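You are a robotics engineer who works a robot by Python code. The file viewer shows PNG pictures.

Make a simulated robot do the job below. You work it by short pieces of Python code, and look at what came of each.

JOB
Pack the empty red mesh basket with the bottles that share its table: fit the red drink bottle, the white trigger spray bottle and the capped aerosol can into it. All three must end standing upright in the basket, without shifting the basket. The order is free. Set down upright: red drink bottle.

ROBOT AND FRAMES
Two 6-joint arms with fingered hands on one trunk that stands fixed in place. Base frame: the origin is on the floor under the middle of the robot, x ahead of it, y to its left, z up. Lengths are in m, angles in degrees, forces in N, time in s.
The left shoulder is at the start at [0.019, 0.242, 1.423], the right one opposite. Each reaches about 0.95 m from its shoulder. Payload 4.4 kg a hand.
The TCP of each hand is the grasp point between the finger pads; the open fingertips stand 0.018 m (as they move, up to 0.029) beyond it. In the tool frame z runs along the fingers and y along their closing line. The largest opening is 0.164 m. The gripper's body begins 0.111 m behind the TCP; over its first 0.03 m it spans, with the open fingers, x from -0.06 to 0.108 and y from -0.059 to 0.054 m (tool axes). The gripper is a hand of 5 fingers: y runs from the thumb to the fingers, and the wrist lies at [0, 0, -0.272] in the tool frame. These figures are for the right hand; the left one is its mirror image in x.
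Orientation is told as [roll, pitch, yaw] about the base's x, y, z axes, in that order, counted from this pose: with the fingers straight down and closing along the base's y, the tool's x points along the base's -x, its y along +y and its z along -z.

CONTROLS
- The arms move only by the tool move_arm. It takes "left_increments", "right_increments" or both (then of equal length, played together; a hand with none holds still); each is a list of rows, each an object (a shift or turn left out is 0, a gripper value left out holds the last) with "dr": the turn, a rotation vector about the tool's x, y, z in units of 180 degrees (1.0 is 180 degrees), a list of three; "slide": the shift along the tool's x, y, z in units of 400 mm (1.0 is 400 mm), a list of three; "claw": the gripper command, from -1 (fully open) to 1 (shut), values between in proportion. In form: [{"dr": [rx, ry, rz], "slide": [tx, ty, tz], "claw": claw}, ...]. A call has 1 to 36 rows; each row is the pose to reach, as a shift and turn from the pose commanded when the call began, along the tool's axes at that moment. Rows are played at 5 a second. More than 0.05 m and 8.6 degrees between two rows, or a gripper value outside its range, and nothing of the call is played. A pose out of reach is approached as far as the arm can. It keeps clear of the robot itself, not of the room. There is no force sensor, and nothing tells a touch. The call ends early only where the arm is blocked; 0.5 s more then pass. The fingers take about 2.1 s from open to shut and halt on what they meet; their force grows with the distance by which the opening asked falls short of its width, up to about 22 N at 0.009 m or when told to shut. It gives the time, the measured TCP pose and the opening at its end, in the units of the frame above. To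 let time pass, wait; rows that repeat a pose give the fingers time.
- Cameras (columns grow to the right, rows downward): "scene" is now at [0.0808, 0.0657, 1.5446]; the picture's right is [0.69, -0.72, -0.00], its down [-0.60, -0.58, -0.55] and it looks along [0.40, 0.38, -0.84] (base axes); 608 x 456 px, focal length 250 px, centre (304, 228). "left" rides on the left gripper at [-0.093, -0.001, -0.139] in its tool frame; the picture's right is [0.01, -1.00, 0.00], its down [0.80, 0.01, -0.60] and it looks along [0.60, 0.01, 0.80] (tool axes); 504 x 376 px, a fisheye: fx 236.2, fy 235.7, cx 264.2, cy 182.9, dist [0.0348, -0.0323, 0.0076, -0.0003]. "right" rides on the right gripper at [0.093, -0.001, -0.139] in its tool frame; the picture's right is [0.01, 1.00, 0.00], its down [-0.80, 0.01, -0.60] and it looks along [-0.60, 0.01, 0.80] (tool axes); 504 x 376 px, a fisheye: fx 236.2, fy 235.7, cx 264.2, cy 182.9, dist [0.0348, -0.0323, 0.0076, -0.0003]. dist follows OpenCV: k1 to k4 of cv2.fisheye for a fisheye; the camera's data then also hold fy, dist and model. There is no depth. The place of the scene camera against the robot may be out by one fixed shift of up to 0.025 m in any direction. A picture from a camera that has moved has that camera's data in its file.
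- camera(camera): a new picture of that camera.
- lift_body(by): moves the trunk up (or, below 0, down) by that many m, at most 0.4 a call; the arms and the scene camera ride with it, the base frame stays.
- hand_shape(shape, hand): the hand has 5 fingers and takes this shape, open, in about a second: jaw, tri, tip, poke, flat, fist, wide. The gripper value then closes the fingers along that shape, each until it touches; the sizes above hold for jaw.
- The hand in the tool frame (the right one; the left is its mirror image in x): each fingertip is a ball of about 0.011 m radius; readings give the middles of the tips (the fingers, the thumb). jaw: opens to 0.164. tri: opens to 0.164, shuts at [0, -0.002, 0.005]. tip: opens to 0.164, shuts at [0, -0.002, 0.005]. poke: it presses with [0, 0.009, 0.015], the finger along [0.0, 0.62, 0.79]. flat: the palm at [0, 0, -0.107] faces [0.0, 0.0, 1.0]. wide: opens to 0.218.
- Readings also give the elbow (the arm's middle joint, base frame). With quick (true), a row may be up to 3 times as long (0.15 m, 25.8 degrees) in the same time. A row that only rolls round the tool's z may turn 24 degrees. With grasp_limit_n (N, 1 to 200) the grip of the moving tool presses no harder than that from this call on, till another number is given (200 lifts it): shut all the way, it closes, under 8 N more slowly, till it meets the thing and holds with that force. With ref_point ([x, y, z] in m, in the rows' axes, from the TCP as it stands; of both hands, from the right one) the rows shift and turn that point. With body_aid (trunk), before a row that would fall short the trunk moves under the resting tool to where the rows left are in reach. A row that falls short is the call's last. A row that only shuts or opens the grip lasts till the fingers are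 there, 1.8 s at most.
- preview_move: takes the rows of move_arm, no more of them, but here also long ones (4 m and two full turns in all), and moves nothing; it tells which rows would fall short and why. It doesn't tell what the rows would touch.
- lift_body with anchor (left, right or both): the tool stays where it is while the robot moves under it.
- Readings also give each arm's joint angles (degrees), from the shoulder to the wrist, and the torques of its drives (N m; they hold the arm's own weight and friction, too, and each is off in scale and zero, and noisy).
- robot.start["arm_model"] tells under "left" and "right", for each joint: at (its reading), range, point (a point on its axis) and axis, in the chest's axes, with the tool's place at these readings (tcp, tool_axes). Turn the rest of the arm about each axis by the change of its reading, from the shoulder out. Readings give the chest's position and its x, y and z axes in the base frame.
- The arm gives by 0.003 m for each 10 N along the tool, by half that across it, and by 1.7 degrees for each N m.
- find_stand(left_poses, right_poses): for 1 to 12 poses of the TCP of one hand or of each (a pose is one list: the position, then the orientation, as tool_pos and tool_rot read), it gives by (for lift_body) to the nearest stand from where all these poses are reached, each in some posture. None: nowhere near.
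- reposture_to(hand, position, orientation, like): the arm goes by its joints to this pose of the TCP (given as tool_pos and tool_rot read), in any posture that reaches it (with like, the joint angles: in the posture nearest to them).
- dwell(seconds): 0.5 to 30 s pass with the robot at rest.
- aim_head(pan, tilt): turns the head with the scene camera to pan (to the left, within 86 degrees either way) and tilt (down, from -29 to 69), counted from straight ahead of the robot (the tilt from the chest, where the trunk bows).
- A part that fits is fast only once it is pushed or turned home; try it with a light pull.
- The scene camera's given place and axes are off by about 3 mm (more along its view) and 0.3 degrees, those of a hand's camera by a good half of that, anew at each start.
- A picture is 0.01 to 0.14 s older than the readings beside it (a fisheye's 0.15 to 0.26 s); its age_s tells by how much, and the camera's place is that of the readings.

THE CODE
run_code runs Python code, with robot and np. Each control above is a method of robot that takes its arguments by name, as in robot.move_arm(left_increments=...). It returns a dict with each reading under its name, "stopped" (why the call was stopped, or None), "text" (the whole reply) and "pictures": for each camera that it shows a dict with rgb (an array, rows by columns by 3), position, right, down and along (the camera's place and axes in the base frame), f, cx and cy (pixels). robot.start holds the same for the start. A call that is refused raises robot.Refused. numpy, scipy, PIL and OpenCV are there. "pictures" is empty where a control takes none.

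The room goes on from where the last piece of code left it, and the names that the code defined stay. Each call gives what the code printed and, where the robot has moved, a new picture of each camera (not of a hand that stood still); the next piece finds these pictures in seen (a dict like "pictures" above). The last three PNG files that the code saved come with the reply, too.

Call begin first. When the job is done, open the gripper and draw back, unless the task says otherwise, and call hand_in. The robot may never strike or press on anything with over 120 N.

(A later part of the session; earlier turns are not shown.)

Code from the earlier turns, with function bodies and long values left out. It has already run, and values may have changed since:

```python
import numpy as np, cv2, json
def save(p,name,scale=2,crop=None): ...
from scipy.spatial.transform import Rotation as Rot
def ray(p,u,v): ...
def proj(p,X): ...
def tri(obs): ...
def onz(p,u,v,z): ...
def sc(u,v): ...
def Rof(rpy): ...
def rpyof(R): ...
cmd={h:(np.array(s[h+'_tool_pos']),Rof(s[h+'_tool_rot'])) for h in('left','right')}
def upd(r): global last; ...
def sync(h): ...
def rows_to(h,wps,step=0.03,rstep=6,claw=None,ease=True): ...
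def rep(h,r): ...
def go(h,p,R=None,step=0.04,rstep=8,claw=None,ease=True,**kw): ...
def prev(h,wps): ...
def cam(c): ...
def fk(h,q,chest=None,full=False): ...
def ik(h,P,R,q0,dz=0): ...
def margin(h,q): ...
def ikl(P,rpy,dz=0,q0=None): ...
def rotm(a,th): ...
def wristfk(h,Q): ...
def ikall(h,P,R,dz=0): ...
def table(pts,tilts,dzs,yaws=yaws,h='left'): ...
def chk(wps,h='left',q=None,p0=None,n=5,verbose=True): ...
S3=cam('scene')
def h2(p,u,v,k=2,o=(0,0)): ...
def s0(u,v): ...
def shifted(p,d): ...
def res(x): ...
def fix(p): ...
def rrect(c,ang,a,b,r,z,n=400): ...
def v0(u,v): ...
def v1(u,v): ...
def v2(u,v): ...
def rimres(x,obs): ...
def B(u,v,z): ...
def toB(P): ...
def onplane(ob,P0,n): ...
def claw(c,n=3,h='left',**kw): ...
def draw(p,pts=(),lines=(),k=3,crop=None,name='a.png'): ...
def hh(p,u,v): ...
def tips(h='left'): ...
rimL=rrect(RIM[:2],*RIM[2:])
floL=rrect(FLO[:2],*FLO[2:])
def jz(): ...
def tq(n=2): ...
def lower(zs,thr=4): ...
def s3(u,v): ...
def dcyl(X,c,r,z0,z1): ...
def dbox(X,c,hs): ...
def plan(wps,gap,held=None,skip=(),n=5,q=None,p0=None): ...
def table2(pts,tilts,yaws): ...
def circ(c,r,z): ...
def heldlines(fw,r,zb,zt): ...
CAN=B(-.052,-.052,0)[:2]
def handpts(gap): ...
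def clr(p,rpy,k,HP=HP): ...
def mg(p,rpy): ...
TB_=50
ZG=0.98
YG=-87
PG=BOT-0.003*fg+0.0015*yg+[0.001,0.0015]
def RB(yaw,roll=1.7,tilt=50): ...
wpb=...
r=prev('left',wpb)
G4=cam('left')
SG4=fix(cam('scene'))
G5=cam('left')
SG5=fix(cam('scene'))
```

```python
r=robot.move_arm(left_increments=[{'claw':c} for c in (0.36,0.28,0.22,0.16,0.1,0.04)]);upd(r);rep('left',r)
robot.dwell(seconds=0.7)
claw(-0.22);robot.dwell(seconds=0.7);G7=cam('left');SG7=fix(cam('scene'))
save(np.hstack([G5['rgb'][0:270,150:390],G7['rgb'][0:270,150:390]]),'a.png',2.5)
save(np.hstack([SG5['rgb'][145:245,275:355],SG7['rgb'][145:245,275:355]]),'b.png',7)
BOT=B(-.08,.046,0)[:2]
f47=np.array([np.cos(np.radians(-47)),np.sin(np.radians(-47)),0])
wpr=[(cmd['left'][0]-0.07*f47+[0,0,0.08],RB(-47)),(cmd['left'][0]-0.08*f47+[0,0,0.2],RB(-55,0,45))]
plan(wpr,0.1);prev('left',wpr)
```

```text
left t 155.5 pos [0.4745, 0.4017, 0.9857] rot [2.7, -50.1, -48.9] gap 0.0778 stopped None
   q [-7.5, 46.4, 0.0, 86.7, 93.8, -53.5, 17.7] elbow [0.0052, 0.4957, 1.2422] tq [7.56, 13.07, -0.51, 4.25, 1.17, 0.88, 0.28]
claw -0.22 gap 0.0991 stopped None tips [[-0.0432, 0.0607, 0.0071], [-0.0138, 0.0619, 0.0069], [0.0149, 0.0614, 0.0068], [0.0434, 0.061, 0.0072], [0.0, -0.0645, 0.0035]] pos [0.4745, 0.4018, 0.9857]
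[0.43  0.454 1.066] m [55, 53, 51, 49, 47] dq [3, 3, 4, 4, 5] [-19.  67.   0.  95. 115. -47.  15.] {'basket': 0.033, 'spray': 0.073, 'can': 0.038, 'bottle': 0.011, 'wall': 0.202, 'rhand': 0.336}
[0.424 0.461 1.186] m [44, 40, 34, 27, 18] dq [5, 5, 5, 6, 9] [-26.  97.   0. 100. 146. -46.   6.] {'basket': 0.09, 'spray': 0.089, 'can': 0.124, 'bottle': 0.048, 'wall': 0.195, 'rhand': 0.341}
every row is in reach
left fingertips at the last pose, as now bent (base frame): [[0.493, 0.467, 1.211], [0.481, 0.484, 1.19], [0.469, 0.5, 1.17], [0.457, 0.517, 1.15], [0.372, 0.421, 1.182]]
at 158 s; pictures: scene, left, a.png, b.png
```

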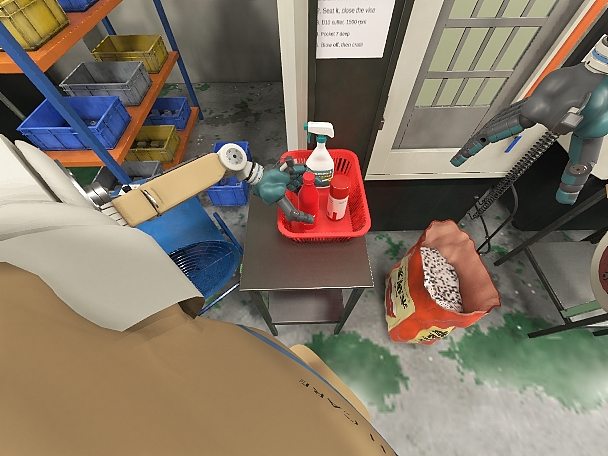

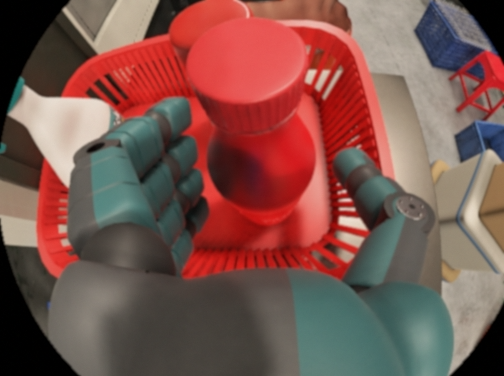

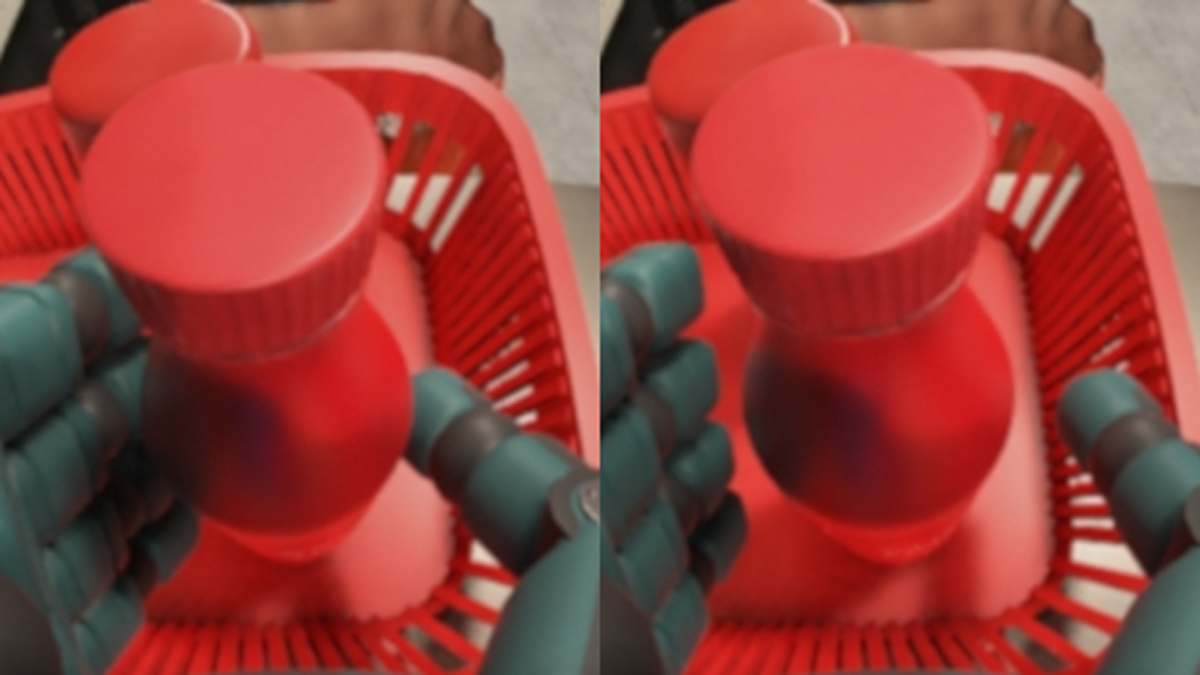

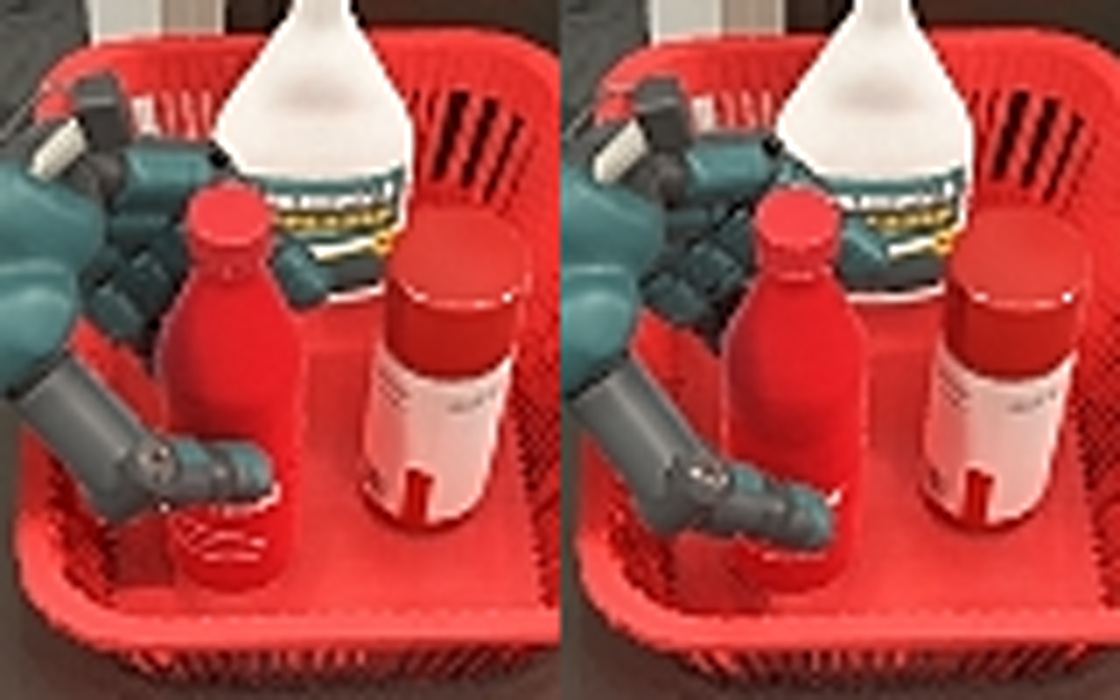

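```python
wpr=[wpr[0],(wpr[0][0]+[0,0,0.09],RB(-55,0,45)),(np.array([0.49,0.39,1.29]),RB(-52,0,42))]
plan(wpr,0.1);r=prev('left',wpr)
go('left',*wpr[0],step=0.018);go('left',*wpr[1],step=0.025)
if r['text'].startswith('every row'): go('left',*wpr[2],step=0.03)
claw(-1);robot.dwell(seconds=2)
HF=cam('left');SF=fix(cam('scene'))
ls=[rimL,floL,circ(CAN,.033,1.031),circ(CAN,.033,.857),circ(BOT,.0175,1.095),circ(BOT,.034,.862)]
draw(SF,[],ls,k=7,crop=(260,110,390,255),name='a.png');draw(HF,[],ls,k=3,crop=(110,50,440,290),name='b.png')
save(np.hstack([S3['rgb'][110:300,220:390],SF['rgb'][110:300,220:390]]),'c.png',3.5)
```

```text
[0.43  0.454 1.066] m [55, 53, 51, 49, 47] dq [3, 3, 4, 4, 5] [-19.  67.   0.  95. 115. -47.  15.] {'basket': 0.033, 'spray': 0.073, 'can': 0.038, 'bottle': 0.011, 'wall': 0.202, 'rhand': 0.336}
[0.43  0.454 1.156] m [46, 44, 41, 39, 36] dq [3, 3, 3, 3, 3] [-18.  84.   0.  99. 128. -52.  17.] {'basket': 0.084, 'spray': 0.088, 'can': 0.118, 'bottle': 0.044, 'wall': 0.194, 'rhand': 0.334}
[0.49 0.39 1.29] m [35, 34, 35, 37, 36] dq [4, 4, 5, 7, 7] [  0.  92.   0. 107. 120. -56.  47.] {'basket': 0.184, 'spray': 0.101, 'can': 0.167, 'bottle': 0.085, 'wall': 0.195, 'rhand': 0.256}
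every row is in reach
left fingertips at the last pose, as now bent (base frame): [[0.56, 0.399, 1.313], [0.546, 0.416, 1.293], [0.534, 0.432, 1.275], [0.52, 0.449, 1.255], [0.441, 0.348, 1.286]]
left t 160.2 pos [0.4289, 0.4531, 1.0659] rot [2.7, -49.9, -48.9] gap 0.0992 stopped None
   q [-19.4, 66.8, 0.0, 96.0, 115.4, -45.8, 15.3] elbow [-0.0358, 0.5659, 1.3493] tq [5.41, 15.07, -0.29, 0.93, 1.02, 0.62, 0.18]
left t 162.4 pos [0.4284, 0.4543, 1.1563] rot [-0.2, -45.0, -54.5] gap 0.0992 stopped None
   q [-19.6, 85.9, 0.0, 99.3, 129.4, -49.9, 15.6] elbow [0.0019, 0.5953, 1.4575] tq [5.57, 15.84, 0.53, -2.22, 1.05, 0.8, 0.19]
left t 164.5 pos [0.4904, 0.3906, 1.2904] rot [-0.6, -41.7, -51.4] gap 0.0992 stopped None
   q [-0.6, 93.5, 0.0, 107.5, 120.5, -55.3, 46.5] elbow [0.0499, 0.5989, 1.5061] tq [10.34, 16.16, 0.36, -4.06, 0.45, 1.33, 0.18]
claw -1 gap 0.1639 stopped None tips [[-0.0432, 0.0932, 0.0059], [-0.0139, 0.0937, 0.0068], [0.0139, 0.0925, 0.0063], [0.0433, 0.0924, 0.0062], [0.0006, -0.0965, 0.004]] pos [0.4905, 0.3906, 1.2903]
at 168 s; pictures: scene, left, a.png, b.png, c.png
```

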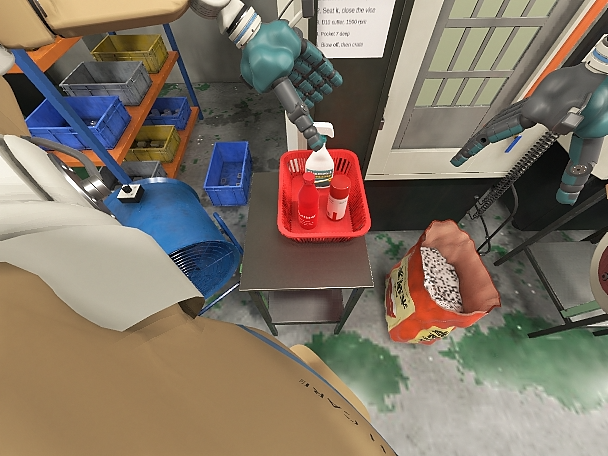

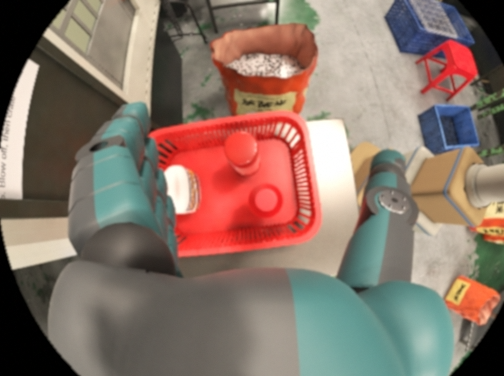

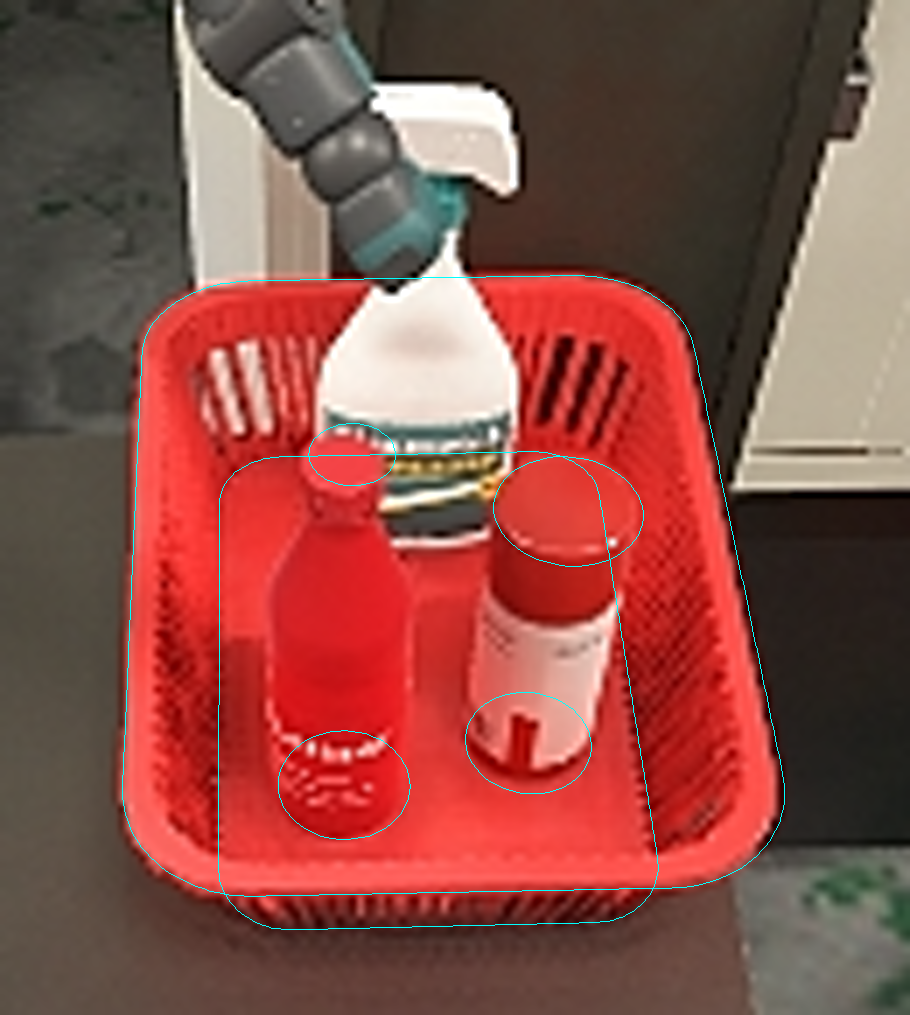

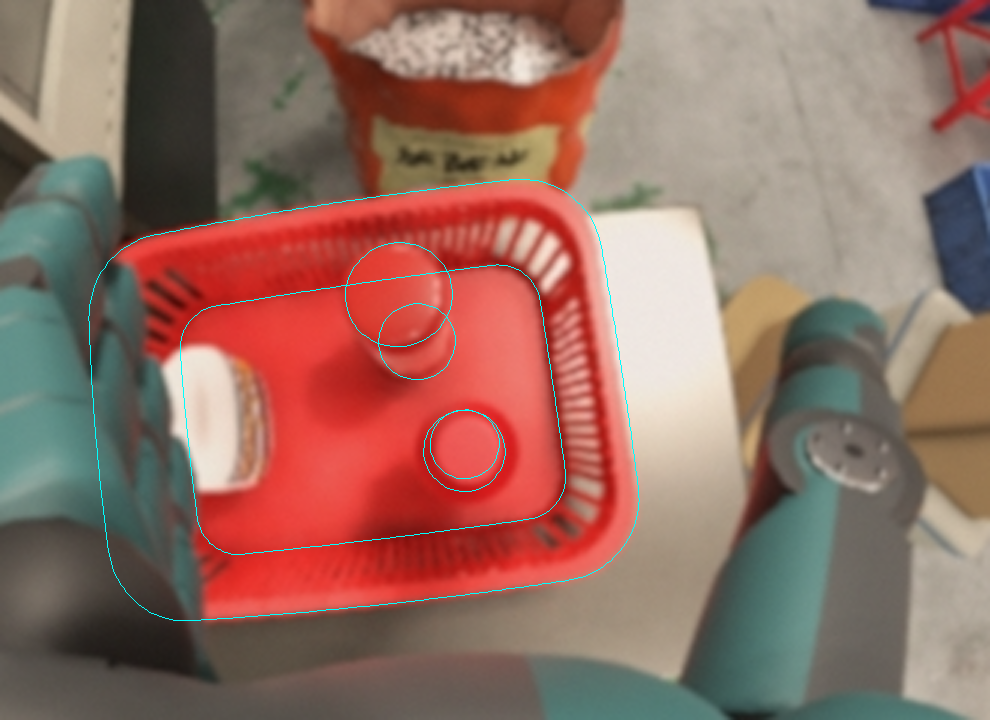

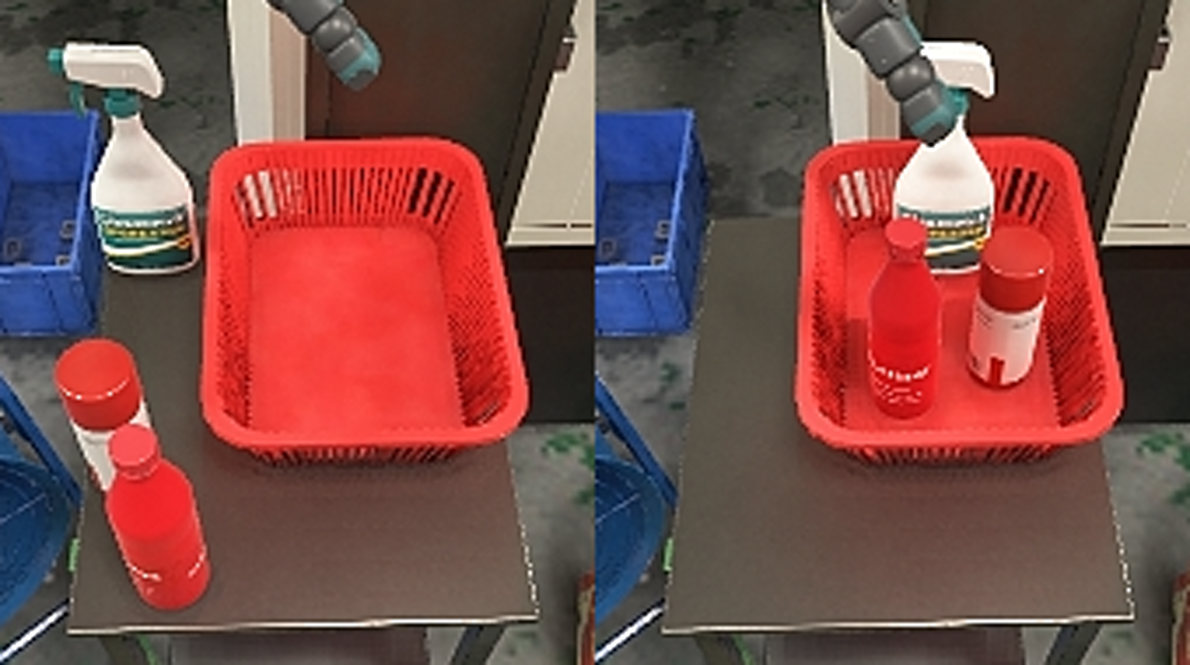

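Request:
hand_in()

```text
Handed in.
```

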